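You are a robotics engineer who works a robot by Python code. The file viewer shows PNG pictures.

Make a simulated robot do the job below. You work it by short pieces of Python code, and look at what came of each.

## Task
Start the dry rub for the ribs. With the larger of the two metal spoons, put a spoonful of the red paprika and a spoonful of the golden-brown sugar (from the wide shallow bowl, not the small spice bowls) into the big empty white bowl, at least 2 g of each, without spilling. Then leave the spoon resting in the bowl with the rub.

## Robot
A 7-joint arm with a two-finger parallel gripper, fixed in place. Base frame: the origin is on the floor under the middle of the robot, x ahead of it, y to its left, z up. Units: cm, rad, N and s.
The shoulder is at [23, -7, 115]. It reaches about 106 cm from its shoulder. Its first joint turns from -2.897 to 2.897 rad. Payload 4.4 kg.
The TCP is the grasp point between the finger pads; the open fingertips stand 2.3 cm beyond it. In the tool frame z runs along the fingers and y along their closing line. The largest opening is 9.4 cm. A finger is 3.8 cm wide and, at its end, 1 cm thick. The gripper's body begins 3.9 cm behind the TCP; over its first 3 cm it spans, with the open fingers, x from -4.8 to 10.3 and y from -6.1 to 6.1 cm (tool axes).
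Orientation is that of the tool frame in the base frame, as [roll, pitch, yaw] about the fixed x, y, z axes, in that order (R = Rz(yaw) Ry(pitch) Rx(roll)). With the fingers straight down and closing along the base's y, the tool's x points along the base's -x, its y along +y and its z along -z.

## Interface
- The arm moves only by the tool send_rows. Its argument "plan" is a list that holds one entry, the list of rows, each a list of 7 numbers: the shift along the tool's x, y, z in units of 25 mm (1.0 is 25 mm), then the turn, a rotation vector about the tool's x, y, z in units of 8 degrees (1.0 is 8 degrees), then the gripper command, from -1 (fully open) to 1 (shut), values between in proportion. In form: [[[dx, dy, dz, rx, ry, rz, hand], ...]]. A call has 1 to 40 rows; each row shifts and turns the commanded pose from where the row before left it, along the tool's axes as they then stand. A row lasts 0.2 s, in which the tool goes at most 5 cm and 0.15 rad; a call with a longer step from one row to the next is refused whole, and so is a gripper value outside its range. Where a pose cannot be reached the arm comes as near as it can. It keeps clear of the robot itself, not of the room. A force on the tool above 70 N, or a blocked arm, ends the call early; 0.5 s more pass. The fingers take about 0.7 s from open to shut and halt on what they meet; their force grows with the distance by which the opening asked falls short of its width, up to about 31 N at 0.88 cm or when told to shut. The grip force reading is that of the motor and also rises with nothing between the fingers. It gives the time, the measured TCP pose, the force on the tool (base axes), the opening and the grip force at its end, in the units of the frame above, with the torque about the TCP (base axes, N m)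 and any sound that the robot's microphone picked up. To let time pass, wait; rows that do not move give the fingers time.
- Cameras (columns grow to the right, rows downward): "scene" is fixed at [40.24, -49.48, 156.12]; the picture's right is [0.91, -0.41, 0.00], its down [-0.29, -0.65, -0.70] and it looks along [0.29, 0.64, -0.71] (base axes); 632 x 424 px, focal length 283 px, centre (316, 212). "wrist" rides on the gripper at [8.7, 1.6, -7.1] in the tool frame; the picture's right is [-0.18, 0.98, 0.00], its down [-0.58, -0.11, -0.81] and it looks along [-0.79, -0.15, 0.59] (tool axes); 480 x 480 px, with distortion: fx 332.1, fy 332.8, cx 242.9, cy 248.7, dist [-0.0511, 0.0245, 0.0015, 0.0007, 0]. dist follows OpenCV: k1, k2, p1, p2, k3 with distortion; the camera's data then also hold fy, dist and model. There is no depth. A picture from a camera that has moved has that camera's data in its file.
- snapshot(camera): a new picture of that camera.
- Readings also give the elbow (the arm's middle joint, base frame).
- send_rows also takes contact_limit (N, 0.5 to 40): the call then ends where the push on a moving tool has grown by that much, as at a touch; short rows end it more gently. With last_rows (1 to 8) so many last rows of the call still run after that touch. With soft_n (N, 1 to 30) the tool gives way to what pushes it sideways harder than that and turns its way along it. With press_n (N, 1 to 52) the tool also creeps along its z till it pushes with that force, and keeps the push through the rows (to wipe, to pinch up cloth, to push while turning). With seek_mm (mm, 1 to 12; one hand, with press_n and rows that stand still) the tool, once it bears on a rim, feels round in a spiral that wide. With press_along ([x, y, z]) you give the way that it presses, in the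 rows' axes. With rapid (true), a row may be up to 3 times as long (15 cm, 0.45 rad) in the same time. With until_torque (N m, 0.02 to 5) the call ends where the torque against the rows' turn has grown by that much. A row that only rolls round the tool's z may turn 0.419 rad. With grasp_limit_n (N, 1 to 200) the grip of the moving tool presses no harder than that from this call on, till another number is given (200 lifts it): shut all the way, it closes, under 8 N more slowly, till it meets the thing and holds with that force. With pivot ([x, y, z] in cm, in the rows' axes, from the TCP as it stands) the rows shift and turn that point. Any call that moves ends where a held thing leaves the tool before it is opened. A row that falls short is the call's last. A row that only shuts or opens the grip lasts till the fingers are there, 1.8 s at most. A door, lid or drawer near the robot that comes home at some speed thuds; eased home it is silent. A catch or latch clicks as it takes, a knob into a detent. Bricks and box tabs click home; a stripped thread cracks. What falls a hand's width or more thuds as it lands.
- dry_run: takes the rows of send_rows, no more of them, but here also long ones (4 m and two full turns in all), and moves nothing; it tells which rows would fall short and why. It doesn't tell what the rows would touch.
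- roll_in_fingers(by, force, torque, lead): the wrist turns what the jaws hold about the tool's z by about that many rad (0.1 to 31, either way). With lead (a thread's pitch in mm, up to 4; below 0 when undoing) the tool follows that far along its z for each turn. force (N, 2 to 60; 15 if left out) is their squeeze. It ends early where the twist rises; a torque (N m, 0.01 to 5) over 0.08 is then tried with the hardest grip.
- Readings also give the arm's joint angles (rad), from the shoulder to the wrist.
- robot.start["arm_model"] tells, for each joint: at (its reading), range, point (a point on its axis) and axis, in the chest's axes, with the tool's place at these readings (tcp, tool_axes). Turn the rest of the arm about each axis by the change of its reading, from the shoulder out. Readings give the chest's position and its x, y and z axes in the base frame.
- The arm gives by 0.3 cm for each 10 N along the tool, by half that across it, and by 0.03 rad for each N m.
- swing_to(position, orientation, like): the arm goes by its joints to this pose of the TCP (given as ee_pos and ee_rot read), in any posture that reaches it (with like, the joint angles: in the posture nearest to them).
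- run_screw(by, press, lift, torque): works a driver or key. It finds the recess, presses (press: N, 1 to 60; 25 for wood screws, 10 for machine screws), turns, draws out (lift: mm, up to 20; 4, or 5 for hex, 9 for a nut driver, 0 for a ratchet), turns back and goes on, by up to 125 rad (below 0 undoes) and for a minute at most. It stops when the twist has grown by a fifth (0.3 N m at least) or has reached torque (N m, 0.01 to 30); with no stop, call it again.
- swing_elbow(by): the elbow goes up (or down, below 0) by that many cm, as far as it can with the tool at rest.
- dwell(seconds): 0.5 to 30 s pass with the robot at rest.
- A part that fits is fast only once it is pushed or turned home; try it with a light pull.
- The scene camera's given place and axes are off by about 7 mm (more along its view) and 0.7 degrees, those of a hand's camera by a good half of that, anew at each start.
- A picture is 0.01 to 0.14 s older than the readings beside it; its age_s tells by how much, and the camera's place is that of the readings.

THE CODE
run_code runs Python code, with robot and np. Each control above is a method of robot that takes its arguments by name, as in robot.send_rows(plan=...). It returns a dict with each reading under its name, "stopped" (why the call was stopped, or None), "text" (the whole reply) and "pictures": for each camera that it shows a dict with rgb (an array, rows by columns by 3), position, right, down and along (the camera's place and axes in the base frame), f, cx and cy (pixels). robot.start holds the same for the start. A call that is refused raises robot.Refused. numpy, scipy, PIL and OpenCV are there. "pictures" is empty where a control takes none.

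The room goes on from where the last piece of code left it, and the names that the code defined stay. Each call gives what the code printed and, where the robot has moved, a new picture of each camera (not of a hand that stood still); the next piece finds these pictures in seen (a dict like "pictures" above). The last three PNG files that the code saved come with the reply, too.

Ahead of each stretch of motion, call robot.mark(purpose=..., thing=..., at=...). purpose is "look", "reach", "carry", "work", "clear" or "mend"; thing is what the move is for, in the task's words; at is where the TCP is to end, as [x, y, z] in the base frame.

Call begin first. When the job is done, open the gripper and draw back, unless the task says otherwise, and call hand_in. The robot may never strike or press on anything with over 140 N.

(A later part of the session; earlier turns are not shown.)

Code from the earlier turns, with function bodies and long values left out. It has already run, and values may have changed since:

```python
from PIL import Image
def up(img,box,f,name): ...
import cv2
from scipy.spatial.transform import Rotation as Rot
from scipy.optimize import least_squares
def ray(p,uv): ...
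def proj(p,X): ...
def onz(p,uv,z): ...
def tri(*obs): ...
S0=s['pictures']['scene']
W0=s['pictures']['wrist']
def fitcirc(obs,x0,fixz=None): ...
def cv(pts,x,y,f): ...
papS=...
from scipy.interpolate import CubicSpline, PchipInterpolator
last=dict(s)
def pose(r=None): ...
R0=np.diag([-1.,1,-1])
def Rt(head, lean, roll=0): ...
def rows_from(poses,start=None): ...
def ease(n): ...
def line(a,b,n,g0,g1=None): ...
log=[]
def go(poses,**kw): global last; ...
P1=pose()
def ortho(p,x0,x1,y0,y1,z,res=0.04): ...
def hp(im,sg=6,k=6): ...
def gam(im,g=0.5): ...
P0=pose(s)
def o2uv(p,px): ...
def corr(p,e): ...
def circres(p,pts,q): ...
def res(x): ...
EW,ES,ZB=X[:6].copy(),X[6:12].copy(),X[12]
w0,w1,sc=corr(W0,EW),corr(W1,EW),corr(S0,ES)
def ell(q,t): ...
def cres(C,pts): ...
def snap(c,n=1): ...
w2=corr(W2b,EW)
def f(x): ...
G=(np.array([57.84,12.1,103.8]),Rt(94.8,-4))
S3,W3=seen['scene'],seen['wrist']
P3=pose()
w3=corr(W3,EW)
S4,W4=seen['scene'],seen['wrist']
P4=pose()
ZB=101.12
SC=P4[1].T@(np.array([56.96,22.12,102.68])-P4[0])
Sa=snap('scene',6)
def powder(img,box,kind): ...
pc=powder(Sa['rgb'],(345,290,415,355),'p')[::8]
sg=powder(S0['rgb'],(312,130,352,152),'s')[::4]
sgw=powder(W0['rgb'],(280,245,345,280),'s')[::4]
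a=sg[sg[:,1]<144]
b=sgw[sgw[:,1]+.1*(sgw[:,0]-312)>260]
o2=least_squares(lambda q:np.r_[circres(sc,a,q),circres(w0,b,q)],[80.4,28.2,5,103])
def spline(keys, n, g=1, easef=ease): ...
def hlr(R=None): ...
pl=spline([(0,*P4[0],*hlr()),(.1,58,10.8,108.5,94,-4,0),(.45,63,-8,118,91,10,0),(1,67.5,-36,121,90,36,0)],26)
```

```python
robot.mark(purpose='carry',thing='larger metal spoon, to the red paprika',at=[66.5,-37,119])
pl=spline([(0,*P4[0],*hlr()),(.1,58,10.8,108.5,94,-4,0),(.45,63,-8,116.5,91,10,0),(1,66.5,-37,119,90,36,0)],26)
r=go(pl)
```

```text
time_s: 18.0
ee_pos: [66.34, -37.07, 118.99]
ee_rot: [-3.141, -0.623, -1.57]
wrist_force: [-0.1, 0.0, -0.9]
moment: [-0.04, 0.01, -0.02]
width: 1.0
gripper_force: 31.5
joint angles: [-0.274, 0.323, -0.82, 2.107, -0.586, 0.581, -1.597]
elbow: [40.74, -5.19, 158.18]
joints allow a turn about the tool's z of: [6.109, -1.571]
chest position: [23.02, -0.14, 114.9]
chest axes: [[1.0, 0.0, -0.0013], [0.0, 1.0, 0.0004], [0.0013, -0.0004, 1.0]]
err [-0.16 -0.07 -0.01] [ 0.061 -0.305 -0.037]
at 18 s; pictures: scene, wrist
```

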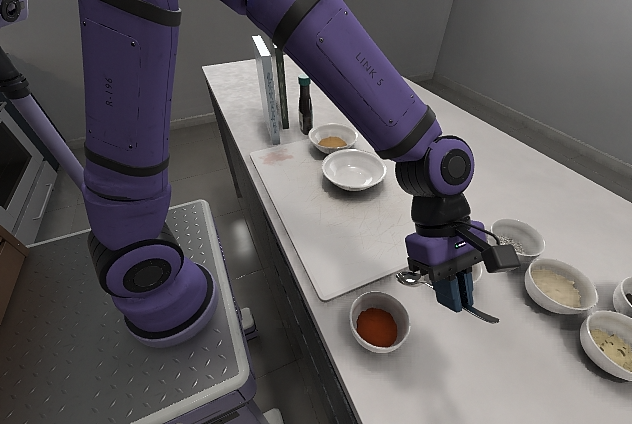

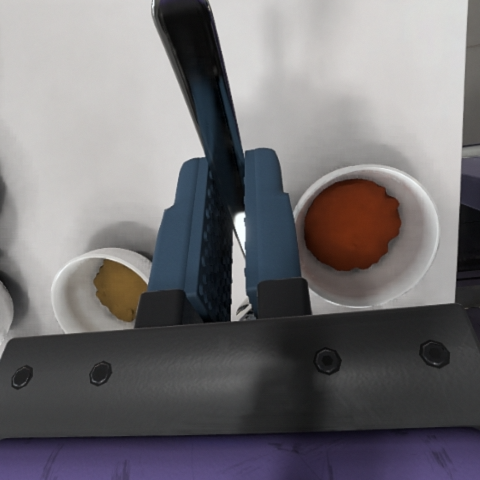

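```python
S5,W5=snap('scene',4),snap('wrist',4);P5=pose();w5=corr(W5,EW)
up(W5['rgb'],(280,150,450,320),7,'a.png')
def overlay(img,cam,box,f,curves,name):
    im=np.array(Image.fromarray(img).crop(box).resize(((box[2]-box[0])*f,(box[3]-box[1])*f),Image.LANCZOS))
    for C in curves:
        for q in (proj(cam,C)+.5-box[:2])*f: cv2.circle(im,(int(q[0]),int(q[1])),2,(0,255,0),-1)
    Image.fromarray(im).save(name)
RS=P4[1].T@Rot.from_euler('ZYX',[94.9,-1.5,0],degrees=True).as_matrix()
t=np.linspace(0,2*np.pi,41)[:-1]
rimT=SC+np.stack([3.09*np.cos(t),1.98*np.sin(t)*(1-.17*np.cos(t)),0*t],1)@RS.T
hT=(np.array([[58.38-.0837*q,5.48+.9965*q,ZB+h] for q,h in [(0,.3),(2.2,.25),(4.6,.45),(6.9,.85),(9.2,1.2),(11.4,1.5),(13,1.7)]])-P4[0])@P4[1]
fT=np.array([[a,b,2.3] for a in(-1.9,1.9) for b in(-1.4,-.5,.5,1.4)])
def W(P,Q): return P[0]+Q@P[1].T
overlay(gam(S5['rgb'],.7),sc,(385,245,510,335),11,[W(P5,rimT),W(P5,hT),W(P5,fT)],'b.png')
up(np.hstack([W4['rgb'][:330,130:300],W5['rgb'][:330,130:300]]),(0,0,340,330),4,'c.png')
```

```text
at 18 s; pictures: a.png, b.png, c.png
```

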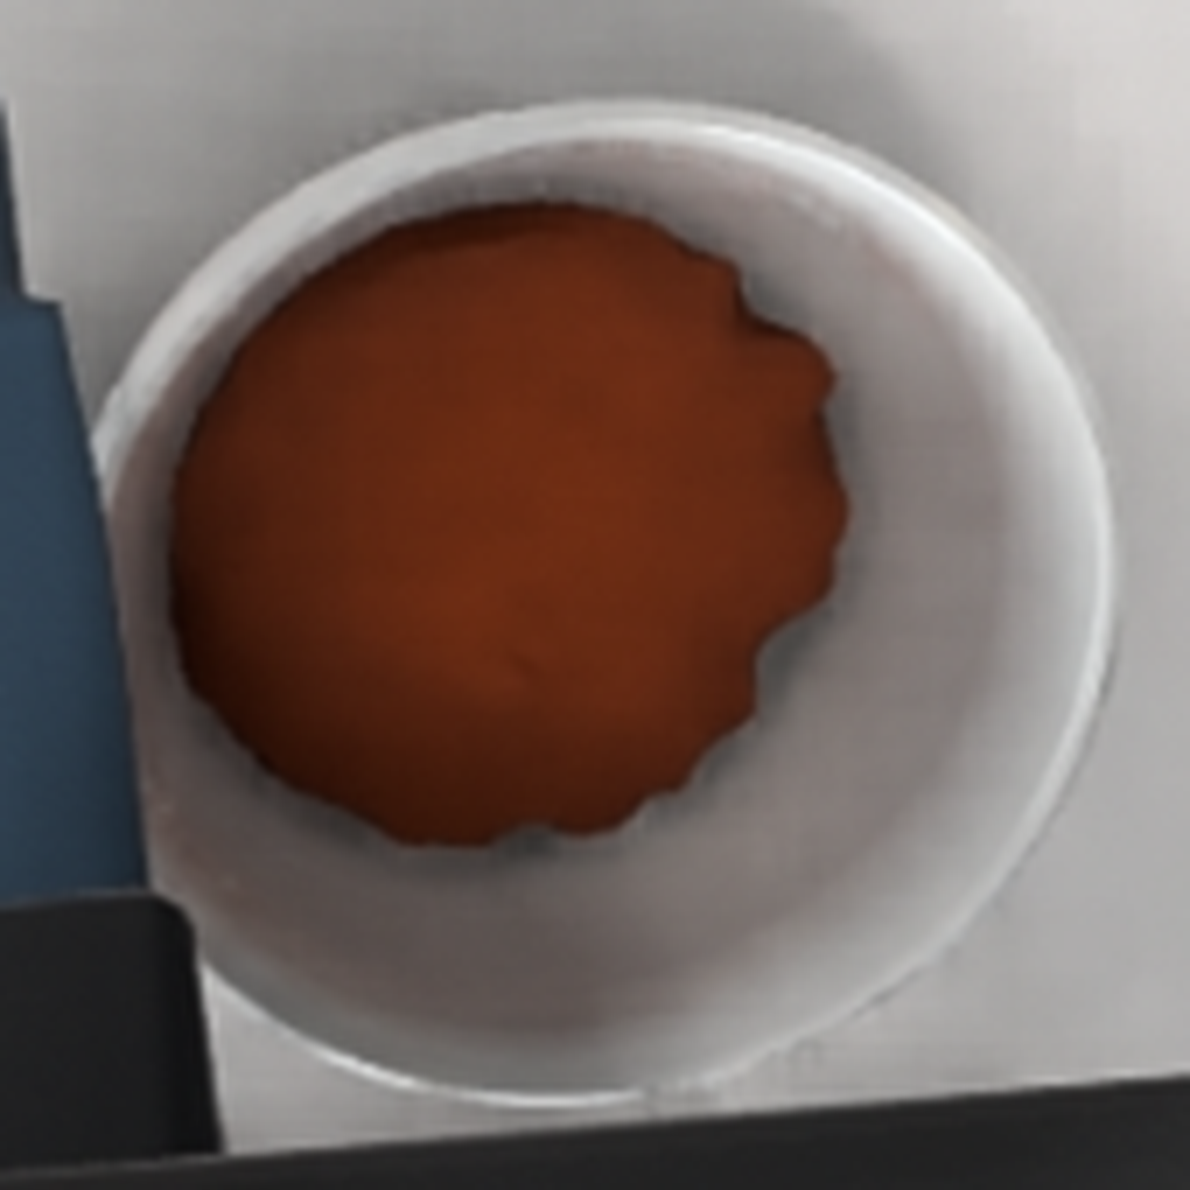

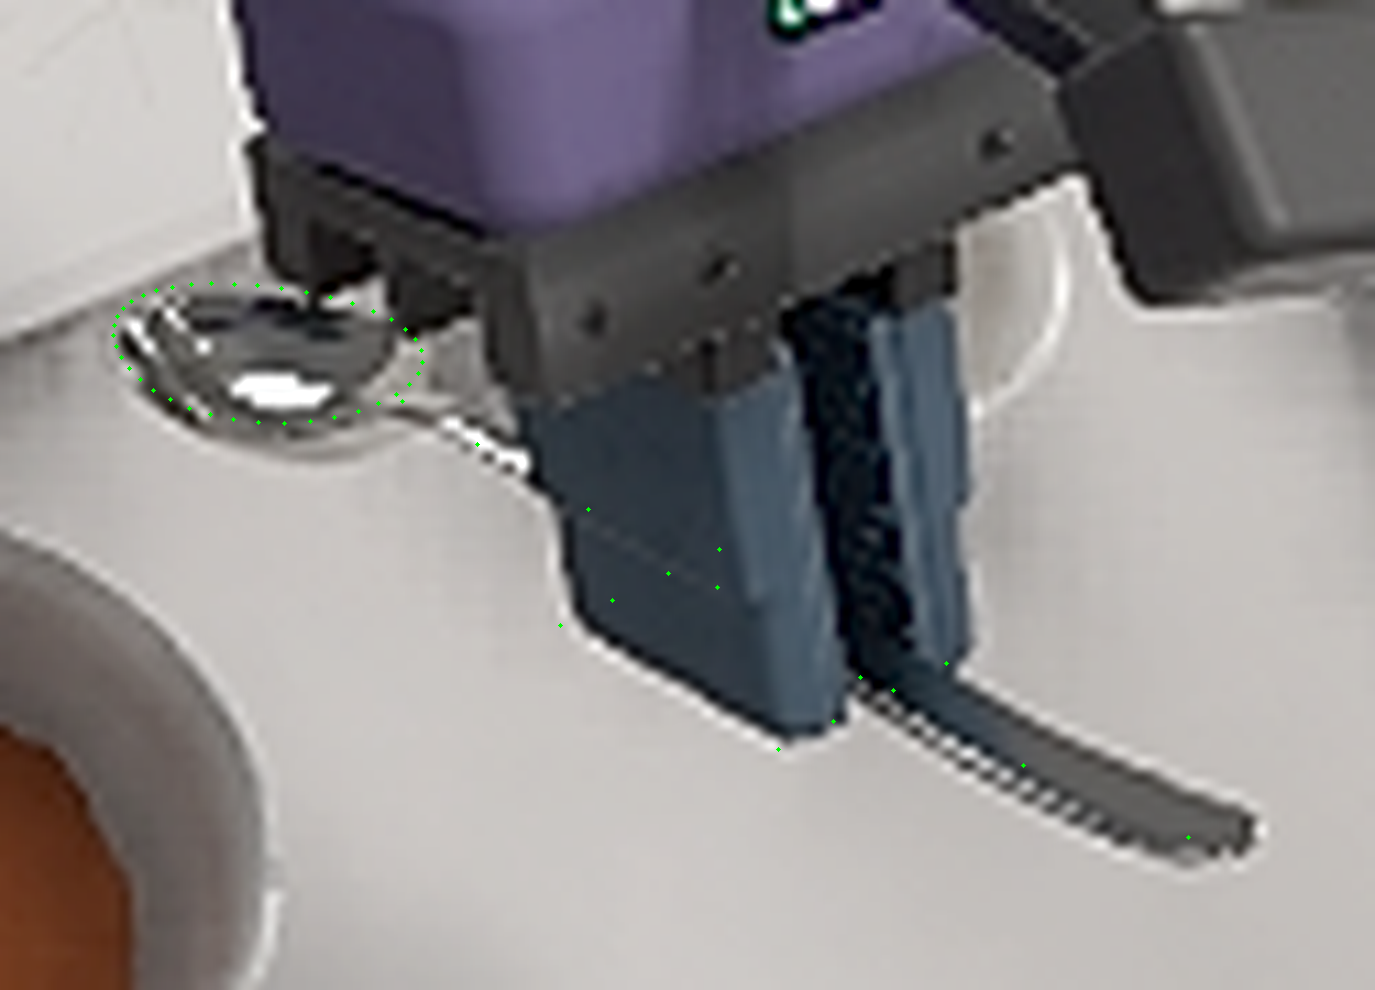

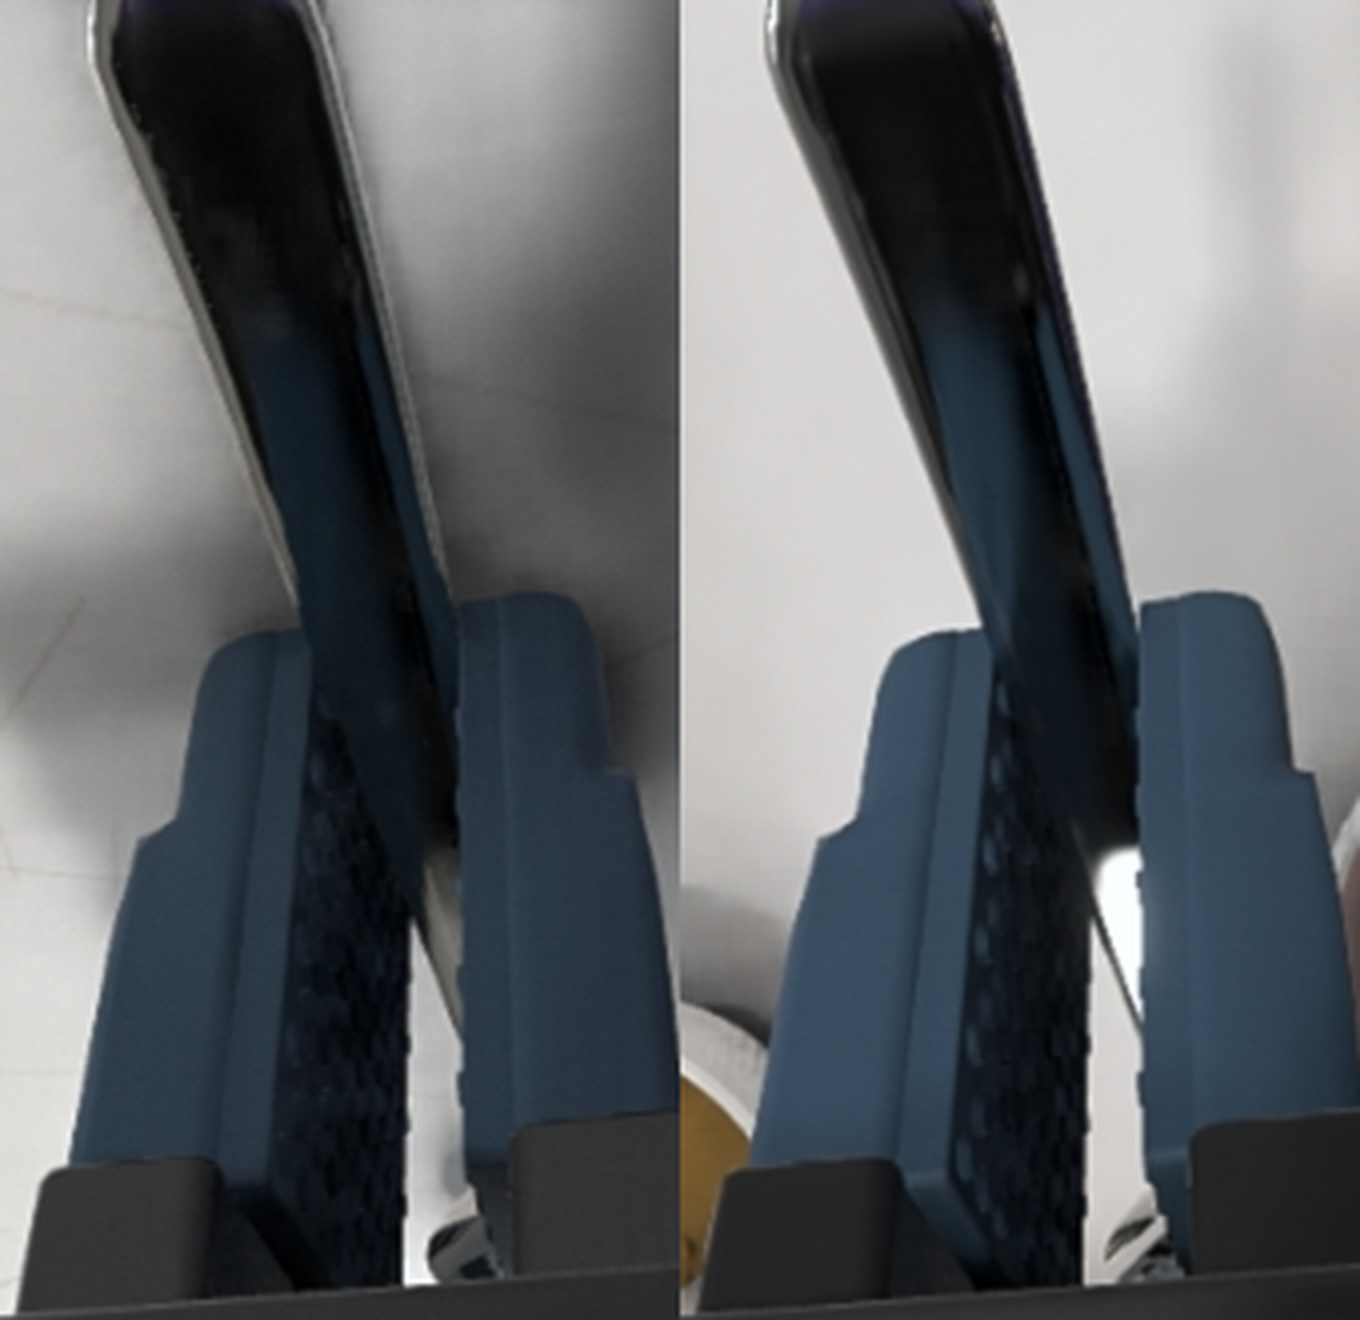

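```python
papW=cv([(110,395),(210,250),(350,155),(500,112),(640,112),(800,138),(950,225),(1060,370),(1114,560),(1075,750),(960,930),(780,1062),(560,1107),(380,1083),(230,995)],280,150,7)
papS2=cv([(180,450),(215,300),(300,190),(400,140),(490,129),(620,155),(750,228),(850,350),(903,500),(880,660),(810,757),(700,815),(600,825),(480,808),(350,742),(240,625)],335,280,12)
o=least_squares(lambda q:np.r_[circres(sc,papS2,q),circres(w5,papW[4:],q)],[60,-33,5.5,106]);print(o.x,o.fun.round(1));PB=o.x
pw=powder(W5['rgb'],(300,170,410,280),'p')[::10]
o2=least_squares(lambda q:np.r_[circres(sc,pc[(pc[:,1]-328)-.7*(pc[:,0]-377)<8],q),circres(w5,pw,q)],[59.7,-32.3,4,102]);print(o2.x,o2.fun.std())
o2=least_squares(lambda q:circres(w5,pw,np.r_[PB[:2],q]),[4,102]);print(o2.x,o2.fun.std())
print('crease',tri((sc,cv([(430,470)],335,280,12)[0]),(w5,cv([(522,668)],280,150,7)[0])))
print('notch',tri((sc,cv([(360,375)],335,280,12)[0]),(w5,cv([(535,823)],280,150,7)[0])))
# counter top edge: planes through each camera
for nm,c,pts in [('w5',w5,[(466.5,50),(462,150),(457,280)]),('sc',sc,[(360,423),(310,312),(250,176)]),('w0',w0,[(2,148),(240,104),(478,62)]),('w1',w1,[(375,5),(355,150),(333,310)]),('w2',w2,[(424,5),(375,160),(355,235)])]:
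    print(nm,[[round(onz(c,p,z)[0],2) for z in(99.5,100,100.5)]+[round(onz(c,p,100)[1],1)] for p in pts])
up(W0['rgb'],(150,60,420,150),6,'a.png')
up(Sa['rgb'],(420,205,632,390),7,'b.png')
up(Sa['rgb'],(290,265,370,345),12,'c.png')
```

```text
[ 59.812 -32.027   5.427 105.783] [ 0.3  1.4  1.1  0.7  0.6  0.6  0.3  0.2 -0.5 -1.1 -1.5 -1.3 -0.7 -0.7 -0.4 -0.1  1.   0.3  0.5  0.9 -0.3  0.  -0.6 -1.6 -0.7 -0.4  1.2]
[ 59.762 -32.131   3.898 101.93 ] 1.1678326508211845
[  3.933 101.79 ] 1.4372717995558402
crease (array([ 59.556, -30.443, 101.919]), [0.03, 0.03])
notch (array([ 59.45 , -28.4  , 101.702]), [0.12, 0.12])
w5 [[np.float64(49.84), np.float64(50.09), np.float64(50.33), np.float64(-44.3)], [np.float64(49.89), np.float64(50.13), np.float64(50.38), np.float64(-36.9)], [np.float64(49.82), np.float64(50.07), np.float64(50.32), np.float64(-25.3)]]
sc [[np.float64(49.73), np.float64(49.65), np.float64(49.57), np.float64(-43.9)], [np.float64(49.7), np.float64(49.62), np.float64(49.54), np.float64(-23.5)], [np.float64(50.0), np.float64(49.91), np.float64(49.82), np.float64(26.1)]]
w0 [[np.float64(50.66), np.float64(50.38), np.float64(50.09), np.float64(-11.0)], [np.float64(50.78), np.float64(50.5), np.float64(50.21), np.float64(21.0)], [np.float64(50.53), np.float64(50.25), np.float64(49.97), np.float64(46.6)]]
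w1 [[np.float64(49.93), np.float64(50.08), np.float64(50.23), np.float64(5.0)], [np.float64(49.97), np.float64(50.11), np.float64(50.26), np.float64(13.0)], [np.float64(49.93), np.float64(50.08), np.float64(50.23), np.float64(36.2)]]
w2 [[np.float64(49.86), np.float64(50.09), np.float64(50.32), np.float64(12.1)], [np.float64(49.88), np.float64(50.1), np.float64(50.33), np.float64(18.1)], [np.float64(49.65), np.float64(49.89), np.float64(50.13), np.float64(24.0)]]
at 18 s; pictures: a.png, b.png, c.png
```

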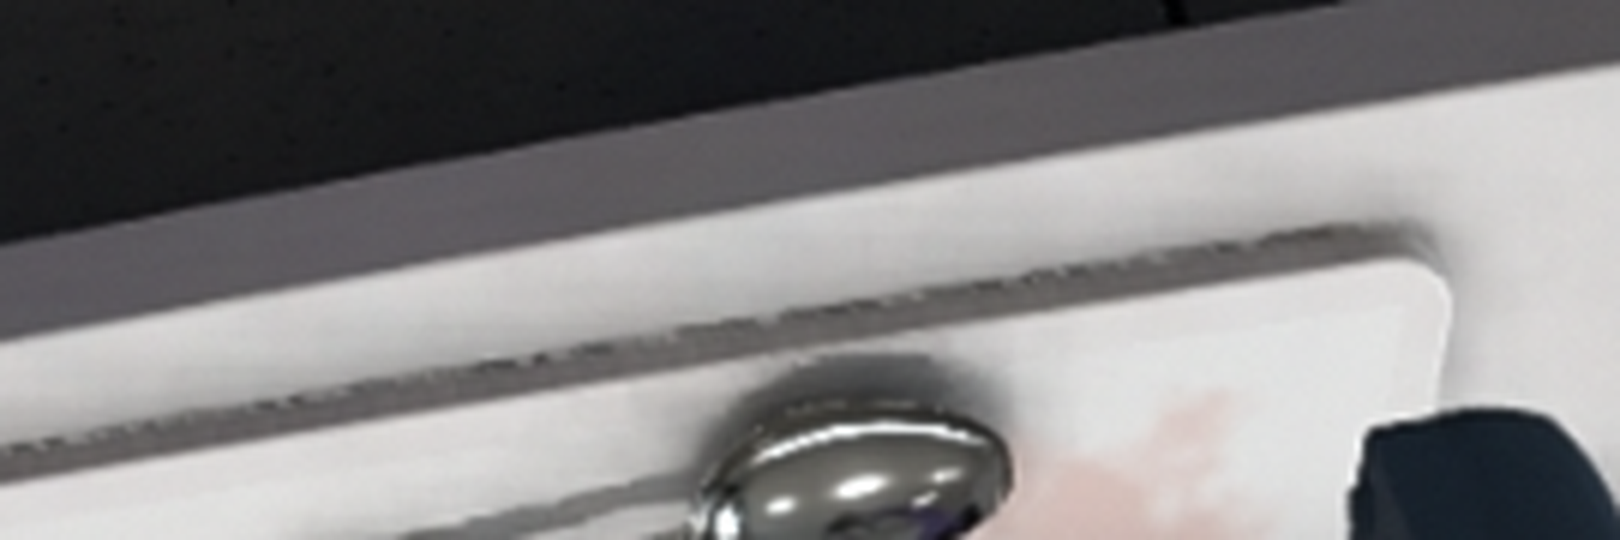

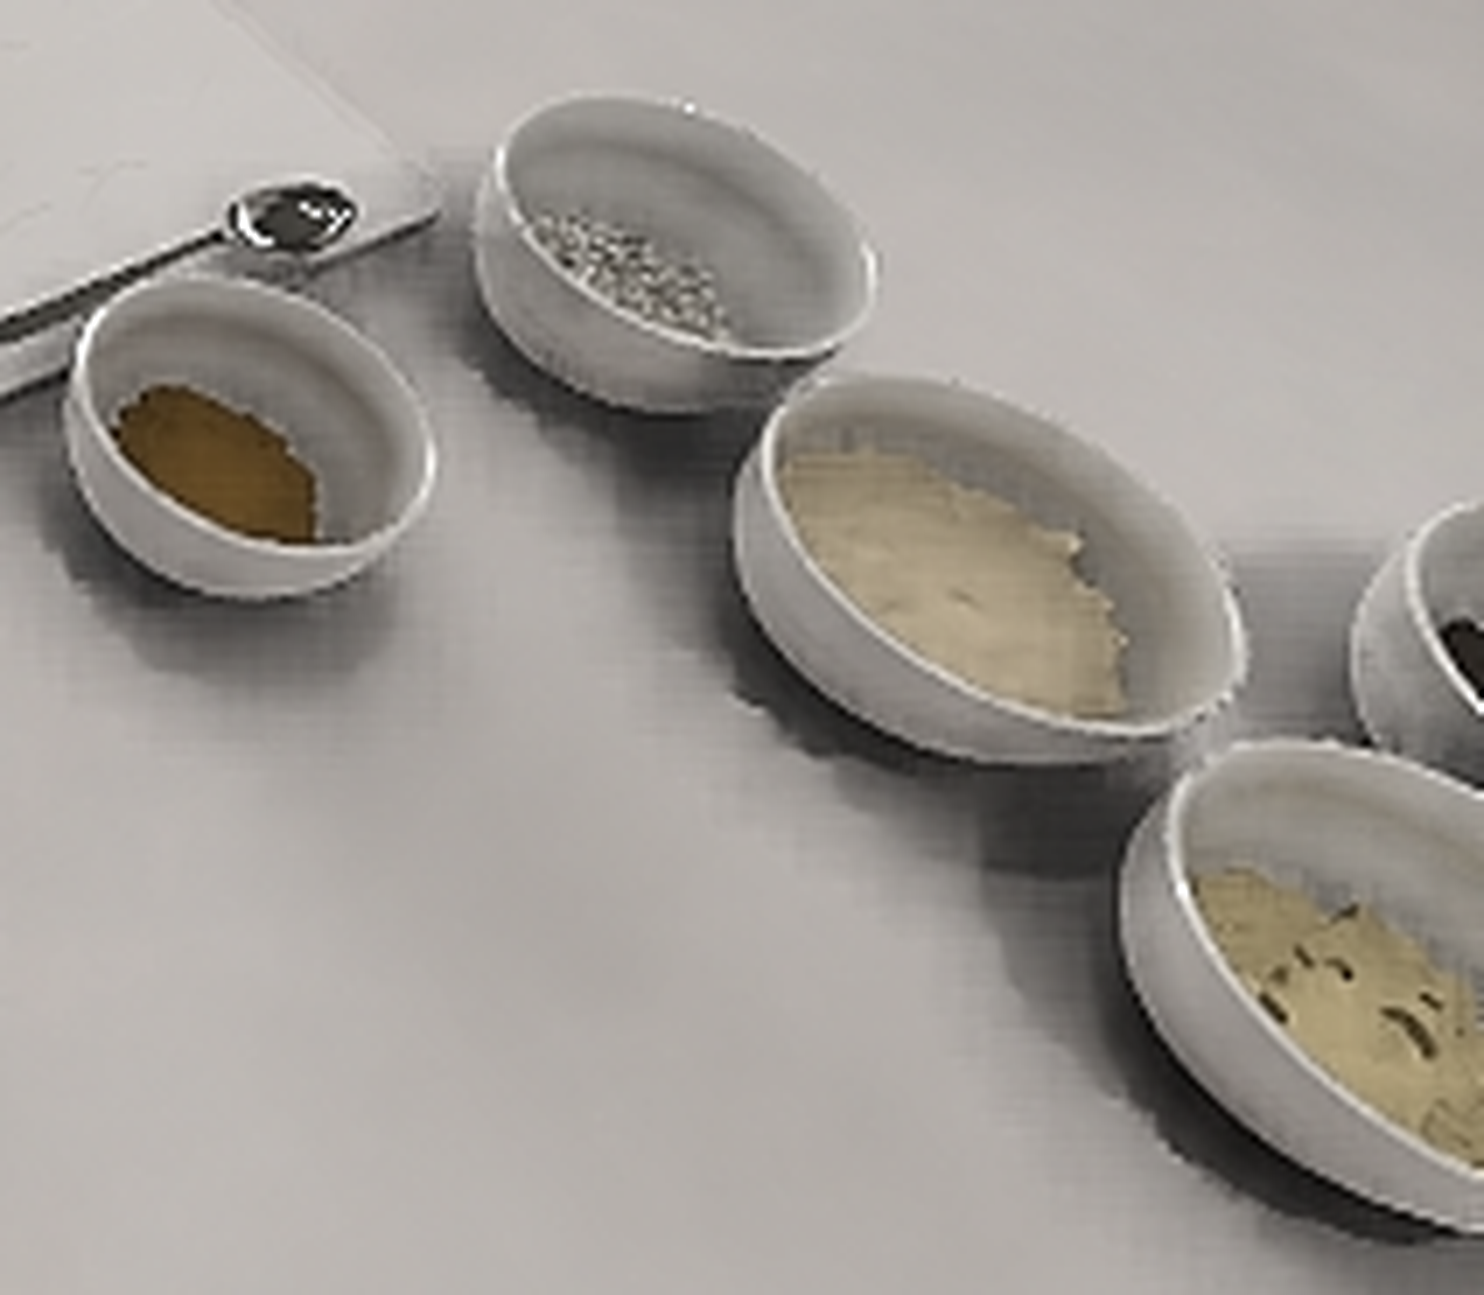

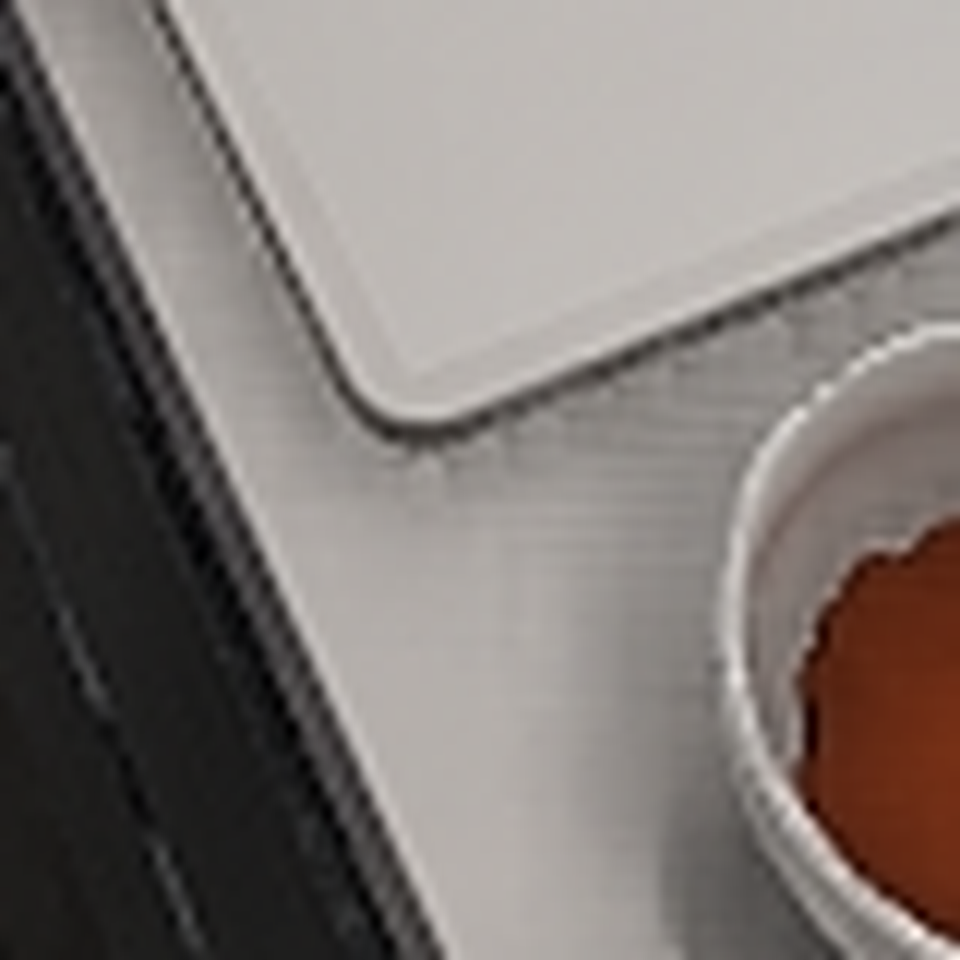

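```python
def rimfit(pts,x0,k=5.8/5.43):
    o=least_squares(lambda q:circres(sc,pts,np.r_[q,100+k*q[2]]),x0);return np.r_[o.x,100+k*o.x[2]]
cumS=cv([(77,370),(105,305),(190,273),(280,290),(370,345),(425,415),(436,470),(400,525),(320,548),(230,530),(140,475),(90,415)],420,205,7)
salS=cv([(494,170),(525,115),(600,91),(700,108),(800,165),(865,230),(879,285),(845,338),(770,358),(680,342),(580,290),(515,225)],420,205,7)
garS=cv([(760,450),(790,392),(870,371),(980,392),(1100,462),(1200,555),(1247,650),(1215,715),(1130,737),(1020,712),(890,635),(795,540)],420,205,7)
CB=rimfit(cumS,[78,-30,5]);SB=rimfit(salS,[95,-30,6]);GB=rimfit(garS,[95,-43,6]);print(CB,SB,GB)
cumP=cv([(112,440),(130,405),(170,383),(230,405),(285,435),(320,490),(318,535)],420,205,7)
salP=cv([(535,220),(570,212),(630,235),(690,270),(730,325)],420,205,7)
garP=cv([(785,460),(850,452),(930,470),(1010,510),(1070,550),(1110,610),(1125,690)],420,205,7)
for B,pp in((CB,cumP),(SB,salP),(GB,garP)):
    o=least_squares(lambda q:circres(sc,pp,np.r_[B[:2],q]),[4,102]);k=5.43/B[2];print(o.x,'scaled',o.x[0]*k,(o.x[1]-100)*k)
cw=np.array([(105,260),(98,272),(94,283),(97,297),(108,309),(122,320),(120,263),(135,273)],float)
cr=np.array([(51,298),(57,275),(75,260),(100,255),(125,261),(145,275),(55,318),(64,332)],float)
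o=least_squares(lambda q:np.r_[circres(sc,cumS,q),circres(w5,cr,q)],CB);print('cumin',o.x);c=o.x
o=least_squares(lambda q:np.r_[circres(sc,cumP,np.r_[c[:2],q]),circres(w5,cw,np.r_[c[:2],q])],[3,101]);print(o.x)
from PIL import ImageDraw
im=Image.new('RGB',(900,900),'white');D=ImageDraw.Draw(im)
def pp_(r,z): return (50+r*130,850-(z-100)*130)
for k in range(7): D.line([pp_(k,100),pp_(k,106)],fill='gray');D.line([pp_(0,100+k),pp_(6,100+k)],fill='gray')
for B,pts,col in((CB,cv([(66,420),(85,490),(130,548),(200,587),(270,598),(340,587)],420,205,7),'green'),(SB,cv([(475,240),(490,310),(540,368),(610,402),(690,412)],420,205,7),'blue'),(GB,cv([(734,530),(755,610),(830,690),(930,742),(1040,764)],420,205,7),'orange'),(PB,cv([(200,620),(260,730),(360,820),(470,872),(590,880)],335,280,12),'red')):
    k=5.43/B[2]
    for uv in pts:
        Q=[onz(sc,uv,z) for z in np.linspace(100,106.5,50)]
        D.line([pp_(np.hypot(*(q[:2]-B[:2]))*k,100+(q[2]-100)*k) for q in Q],fill=col)
im.save('a.png')
```

```text
[ 81.514 -28.412   5.057 105.402] [ 99.067 -28.732   5.604 105.986] [ 96.586 -40.902   5.768 106.161]
[  3.241 101.537] scaled 3.4796542729378057 1.650318847406997
[  3.985 101.084] scaled 3.861404672621369 1.050578483498707
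[  4.798 103.334] scaled 4.516976447016956 3.1384608321980125
cumin [ 80.144 -28.925   4.844 107.149]
[  2.893 103.849]
at 18 s; pictures: a.png
```

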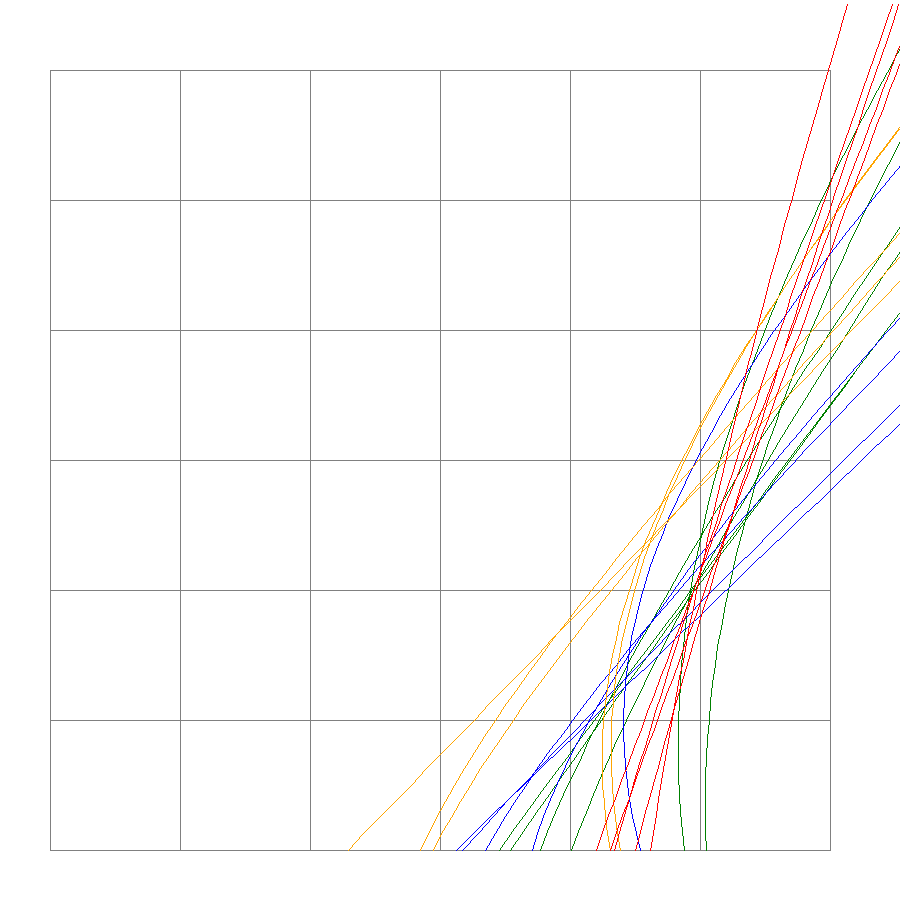

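```python
LV=-3.0
RS=Rt(0,LV).T            # spoon axes (fwd,left,up) in the tool frame
TIP=np.array([-10.25,0.03,1.72])+RS@[3.08,0,0];print(TIP)
pts=[]
for rho in (1,.93,.8,.6,.35,0):
    for a in np.linspace(0,2*np.pi,25)[:-1]:
        pts.append([-3.09+3.09*rho*np.cos(a),1.98*rho*np.sin(a)*(1-.17*rho*np.cos(a)),-1.55*(1-rho**2)**.85])
NB=len(pts)
ha=[-6.2,-6.8,-8.4,-10.6,-12.9,-15.2,-17.6,-19.8];hb=[0,.15,-.05,-.35,-.7,-1.1,-1.3,-1.2]
for a in np.arange(-6.2,-19.8,-.2):
    for y in(-.45,.45): pts.append([a,y,np.interp(-a,-np.array(ha),hb)-.28])
fp=np.array([[x,y,z] for x in np.linspace(-1.9,1.9,9) for y in(-1.5,0,1.5) for z in(2.3,1.5)])
spT=np.vstack([TIP+np.array(pts)@RS.T,fp])
def tp(tip,head,pitch,roll=0):
    R=Rot.from_euler('ZYX',[head,pitch,roll],degrees=True).as_matrix()@RS.T
    return np.array(tip,float)-R@TIP,R
def tipstate(P=None):
    P=P or pose();return np.r_[P[0]+P[1]@TIP,Rot.from_matrix(P[1]@RS).as_euler('ZYX',degrees=True)]
def sdist(Q,c,prof):
    prof=np.array(prof);rz=np.stack([np.hypot(*(Q[:,:2]-c[:2]).T),Q[:,2]],1)
    a=prof[:-1];d=prof[1:]-a
    t=np.clip(((rz[:,None]-a)*d).sum(2)/(d*d).sum(1),0,1);D=np.linalg.norm(rz[:,None]-a-t[...,None]*d,axis=2).min(1)
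    ins=(rz[:,0]<prof[-1,0])&(rz[:,1]<np.interp(rz[:,0],prof[:,0],prof[:,1]))
    return np.where(ins,-D,D)
def clear(P,c,prof):
    d=sdist(W(P,spT),c,prof);return np.array([d[:NB].min(),d[NB:].min()])
PC=np.array([59.85,-32.05,0])
pprof=[(0,100.55),(1.5,100.57),(2.3,100.7),(3,100.98),(3.9,101.7),(4.5,102.6),(4.9,104),(5.12,105.8),(5.45,105.8)]
for rr,z in [(-2,102.5),(-2,100.8),(-1.6,100.75),(-1,100.7),(0,100.7),(1,100.7),(2,100.82),(2.8,101.1),(3.5,101.6),(4,102.2),(4.4,103.2),(4.6,104.5),(4.6,106)]:
    print(rr,z,[(pp,*clear(tp(PC+[0,rr,z],90,pp),PC,pprof).round(2).tolist()) for pp in range(0,86,2) if (lambda c:c[0]>.08 and c[1]>.3)(clear(tp(PC+[0,rr,z],90,pp),PC,pprof))][:2])
def tspline(keys,n,g=1,easef=ease):
    K=np.array(keys,float);f=PchipInterpolator(K[:,0],K[:,1:])
    return [(*tp(f(u)[:3],*f(u)[3:]),g) for u in K[0,0]+easef(n)*(K[-1,0]-K[0,0])]
print(tipstate())
pl=tspline([(0,*tipstate()),(.6,*(PC+[.5,-.7,107.5]),90,60,0),(1,*(PC+[0,-1.7,102.5]),90,66,0)],13)
print(np.abs(np.array(rows_from(pl))).max(0),np.array([clear(P,PC,pprof) for P in pl]).T);print(robot.dry_run(plan=[rows_from(pl)])['text'])
```

```text
[-13.326   0.03    1.881]
-2 102.5 [(66, 0.15, 2.27), (68, 0.28, 2.4)]
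-2 100.8 [(70, 0.14, 1.02), (72, 0.15, 1.22)]
-1.6 100.75 [(64, 0.16, 0.66), (66, 0.16, 0.88)]
-1 100.7 [(56, 0.14, 0.34), (58, 0.14, 0.55)]
0 100.7 [(50, 0.13, 0.45), (52, 0.14, 0.7)]
1 100.7 [(46, 0.1, 0.57), (48, 0.11, 0.85)]
2 100.82 [(40, 0.15, 0.39), (42, 0.16, 0.69)]
2.8 101.1 [(36, 0.19, 0.4), (38, 0.19, 0.72)]
3.5 101.6 [(32, 0.17, 0.51), (34, 0.17, 0.84)]
4 102.2 [(28, 0.19, 0.58), (30, 0.19, 0.92)]
4.4 103.2 [(22, 0.26, 0.63), (24, 0.26, 0.97)]
4.6 104.5 [(14, 0.36, 0.57), (16, 0.36, 0.91)]
4.6 106 [(4, 0.56, 0.35), (6, 0.56, 0.7)]
[ 66.303 -27.345 109.687  90.043  38.695  -0.035]
[0.411 0.479 0.204 0.002 0.501 0.001 1.   ] [[4.057 3.884 3.711 3.68  3.919 4.21  3.723 2.941 1.962 1.15  0.723 0.484 0.446]
 [7.611 7.748 7.902 7.993 7.949 7.666 7.183 6.485 5.385 4.196 3.196 2.552 2.334]]
every row is in reach
at 18 s; pictures: scene, wrist
```

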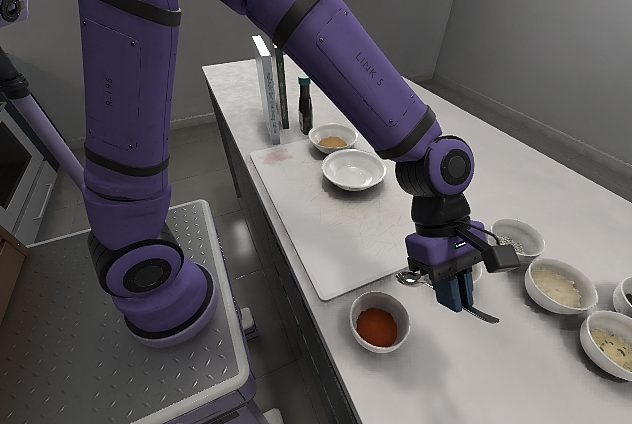

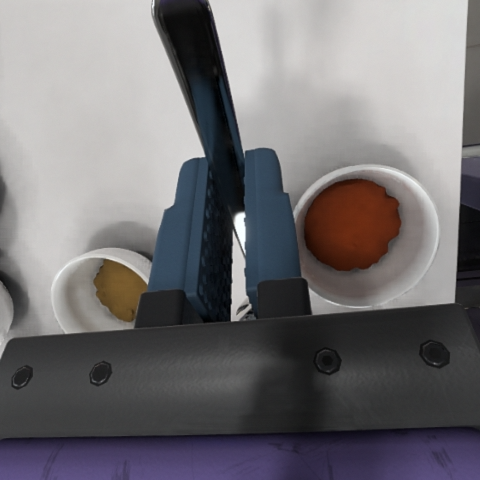

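```python
robot.mark(purpose='work',thing='red paprika (dip the spoon in)',at=pl[-1][0].tolist())
r=go(pl);print(tipstate())
def look(box,f=10,n=3,ov=True,name='a.png'):
    Sx=snap('scene',n);P=pose()
    overlay(gam(Sx['rgb'],.7),sc,box,f,[W(P,spT[:24])] if ov else [],name);return Sx
S6=look((335,270,445,370))
```

```text
time_s: 20.9
ee_pos: [60.17, -38.03, 115.23]
ee_rot: [-3.138, -1.105, -1.576]
wrist_force: [-0.2, 0.3, -0.8]
moment: [0.03, 0.01, 0.0]
width: 1.0
gripper_force: 31.0
joint angles: [-0.686, 0.831, -1.384, 2.379, -1.485, 0.18, -0.496]
elbow: [52.77, 12.22, 145.71]
joints allow a turn about the tool's z of: [6.283, -2.443]
chest position: [23.03, -0.1, 114.9]
chest axes: [[1.0, 0.0, -0.0014], [0.0, 1.0, 0.0001], [0.0014, -0.0001, 1.0]]
err [0.29  0.094 0.003] [-0.06   0.312  0.134]
[ 60.169 -33.726 102.479  89.675  66.312  -0.23 ]
at 21 s; pictures: scene, wrist, a.png
```

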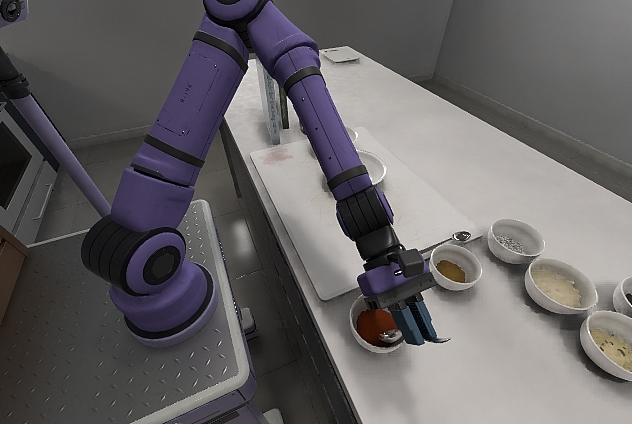

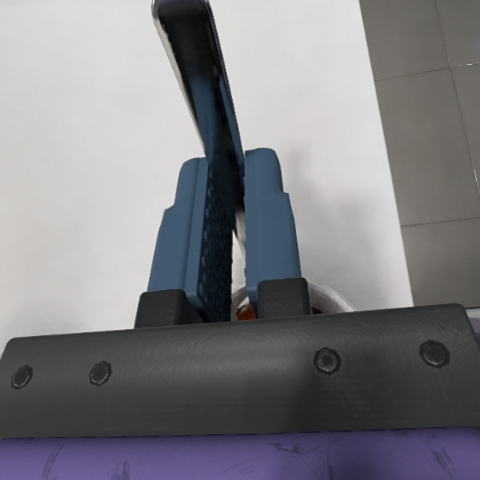

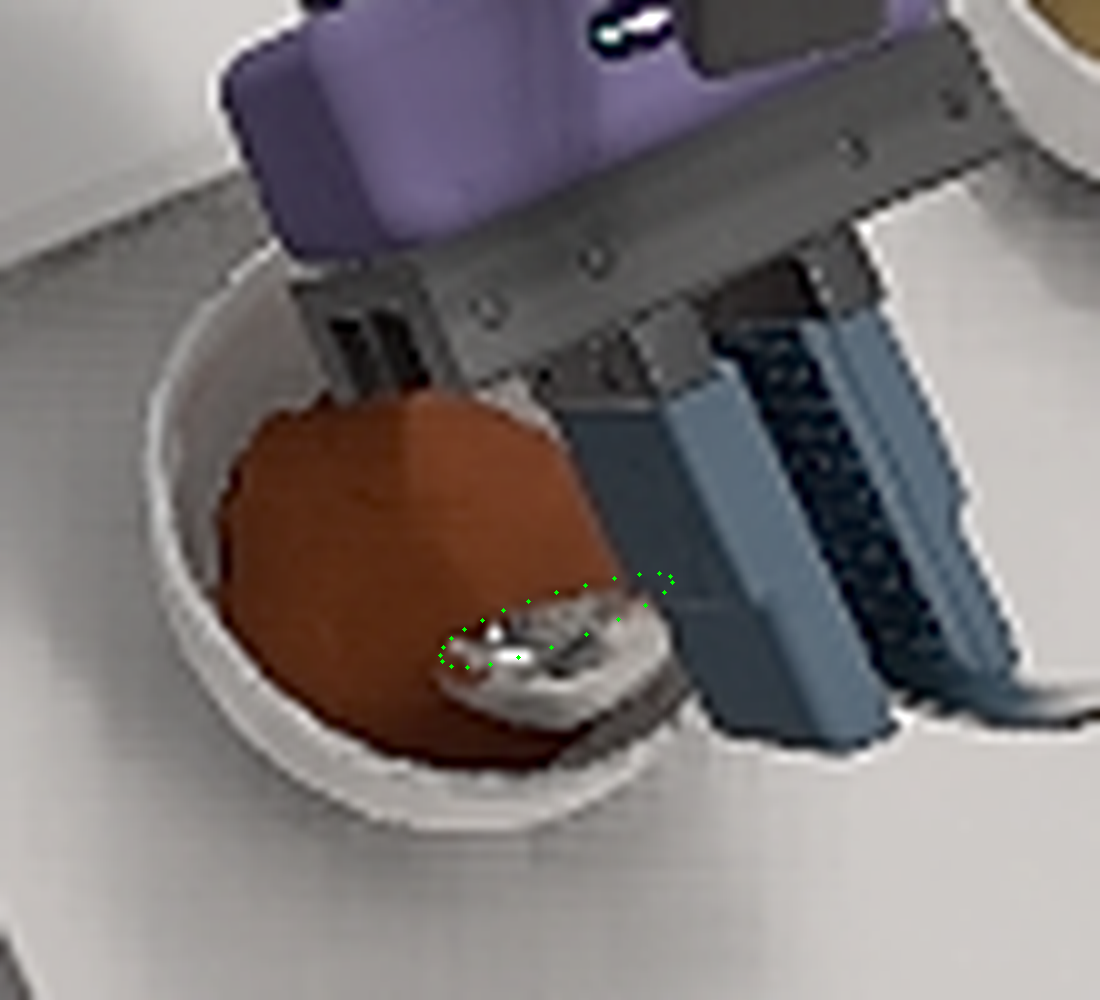

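```python
def compose(C,a,b):
    # commanded pose after rows that were computed from a to b
    return C[0]+C[1]@a[1].T@(b[0]-a[0]),C[1]@a[1].T@b[1]
CMD=compose((np.array([66.5,-37,119.]),Rt(90,36)),P5,pl[-1][:2]);print(tipstate(CMD))
def go(poses,**kw):
    global last,CMD
    r=robot.send_rows(plan=[rows_from(poses,CMD)],**kw);last=r;log.append(r)
    print(r['text'])
    CMD=pose() if r['stopped'] else poses[-1][:2]
    print('tip read',tipstate(),'aim',tipstate(poses[-1][:2]))
    return r
t0=tipstate(CMD);t1=np.r_[PC+[0,-1.5,101.15],90,66,0]
pl=[(*tp(q[:3],*q[3:]),1) for q in np.linspace(t0,t1,6)[1:]]
pl+=[(*tp(PC+[0,-1.5+(101.15-z)*.2,z],90,66),1) for z in np.arange(101.07,100.15,-.07)]
robot.mark(purpose='work',thing='red paprika (dip the spoon in)',at=pl[-1][0].tolist())
r=go(pl,contact_limit=1.5)
S7=look((335,270,445,370))
```

```text
[ 60.006 -33.76  102.496  89.996  66.305   0.068]
time_s: 25.2
ee_pos: [59.79, -37.75, 113.23]
ee_rot: [-3.139, -1.105, -1.574]
wrist_force: [-0.1, -0.3, 0.0]
moment: [-0.02, 0.0, 0.0]
width: 1.0
gripper_force: 30.8
joint angles: [-0.653, 0.824, -1.311, 2.398, -1.66, 0.223, -0.29]
elbow: [53.45, 11.03, 146.05]
joints allow a turn about the tool's z of: [3.316, -3.84]
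chest position: [23.02, -0.11, 114.9]
chest axes: [[1.0, 0.0, -0.0013], [0.0, 1.0, 0.0002], [0.0013, -0.0002, 1.0]]
stopped in row 17: the force on the tool changed by as much as was asked; the commanded pose now lies on the row's line, as far along as the tool got
tip read [ 59.779 -33.446 100.479  89.797  66.312  -0.166] aim [ 59.85  -33.352 100.16   90.     66.     -0.   ]
at 26 s; pictures: scene, wrist, a.png
```

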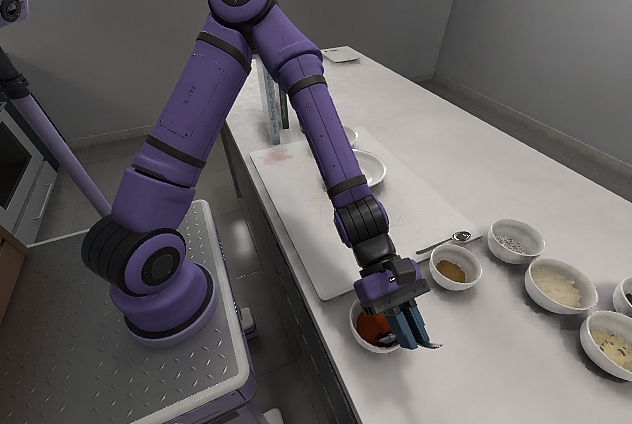

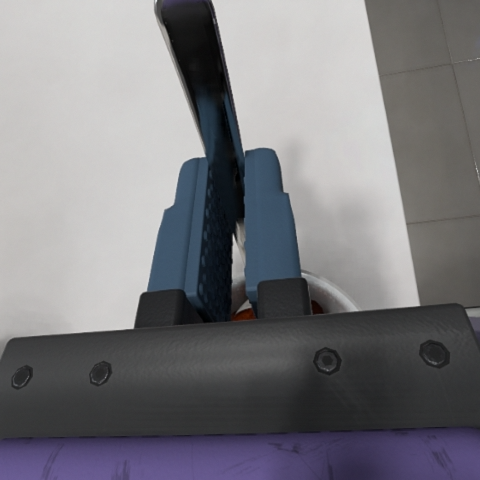

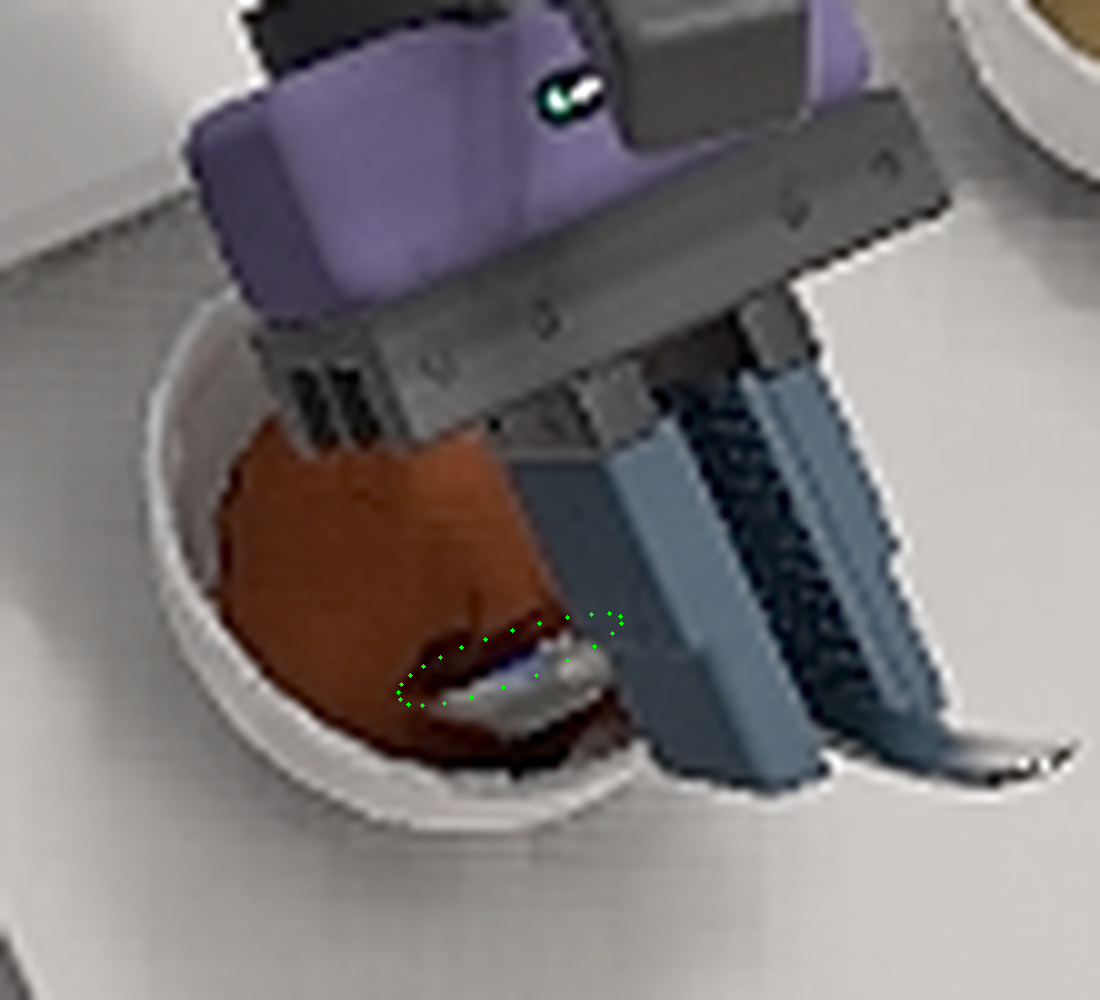

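```python
W7=snap('wrist',4)
up(gam(np.hstack([W5['rgb'][:330,130:300],W7['rgb'][:330,130:300]]),.7),(0,0,340,330),4,'c.png')
def hedges(Wx,rows=(5,15,30,50,80,110,140)):
    g=cv2.cvtColor(Wx['rgb'],cv2.COLOR_RGB2GRAY).astype(float);out=[]
    for y in rows:
        x0=int(140+y*.36);x1=int(222+y*.21);l=g[y,x0:x1];bg=(l[0]+l[-1])/2
        i=np.where(l<bg*.8)[0];a,b=i[0],i[-1]
        out.append((y,round(x0+a-(bg*.8-l[a])/(l[a-1]-l[a]),1),round(x0+b+(bg*.8-l[b])/(l[min(b+1,len(l)-1)]-l[b]+1e-9),1)))
    return np.array(out)
print(hedges(W5).T);print(hedges(W7).T)
```

```text
[[  5.   15.   30.   50.   80.  110.  140. ]
 [153.7 151.3 156.3 164.6 176.6 188.3 199.4]
 [209.9 212.9 216.6 221.3 228.2 234.7 240.9]]
[[  5.   15.   30.   50.   80.  110.  140. ]
 [153.6 154.9 160.4 167.9 179.3 189.9 200.5]
 [213.2 215.6 219.1 223.6 229.5 235.4 241.1]]
at 31 s; pictures: c.png
```

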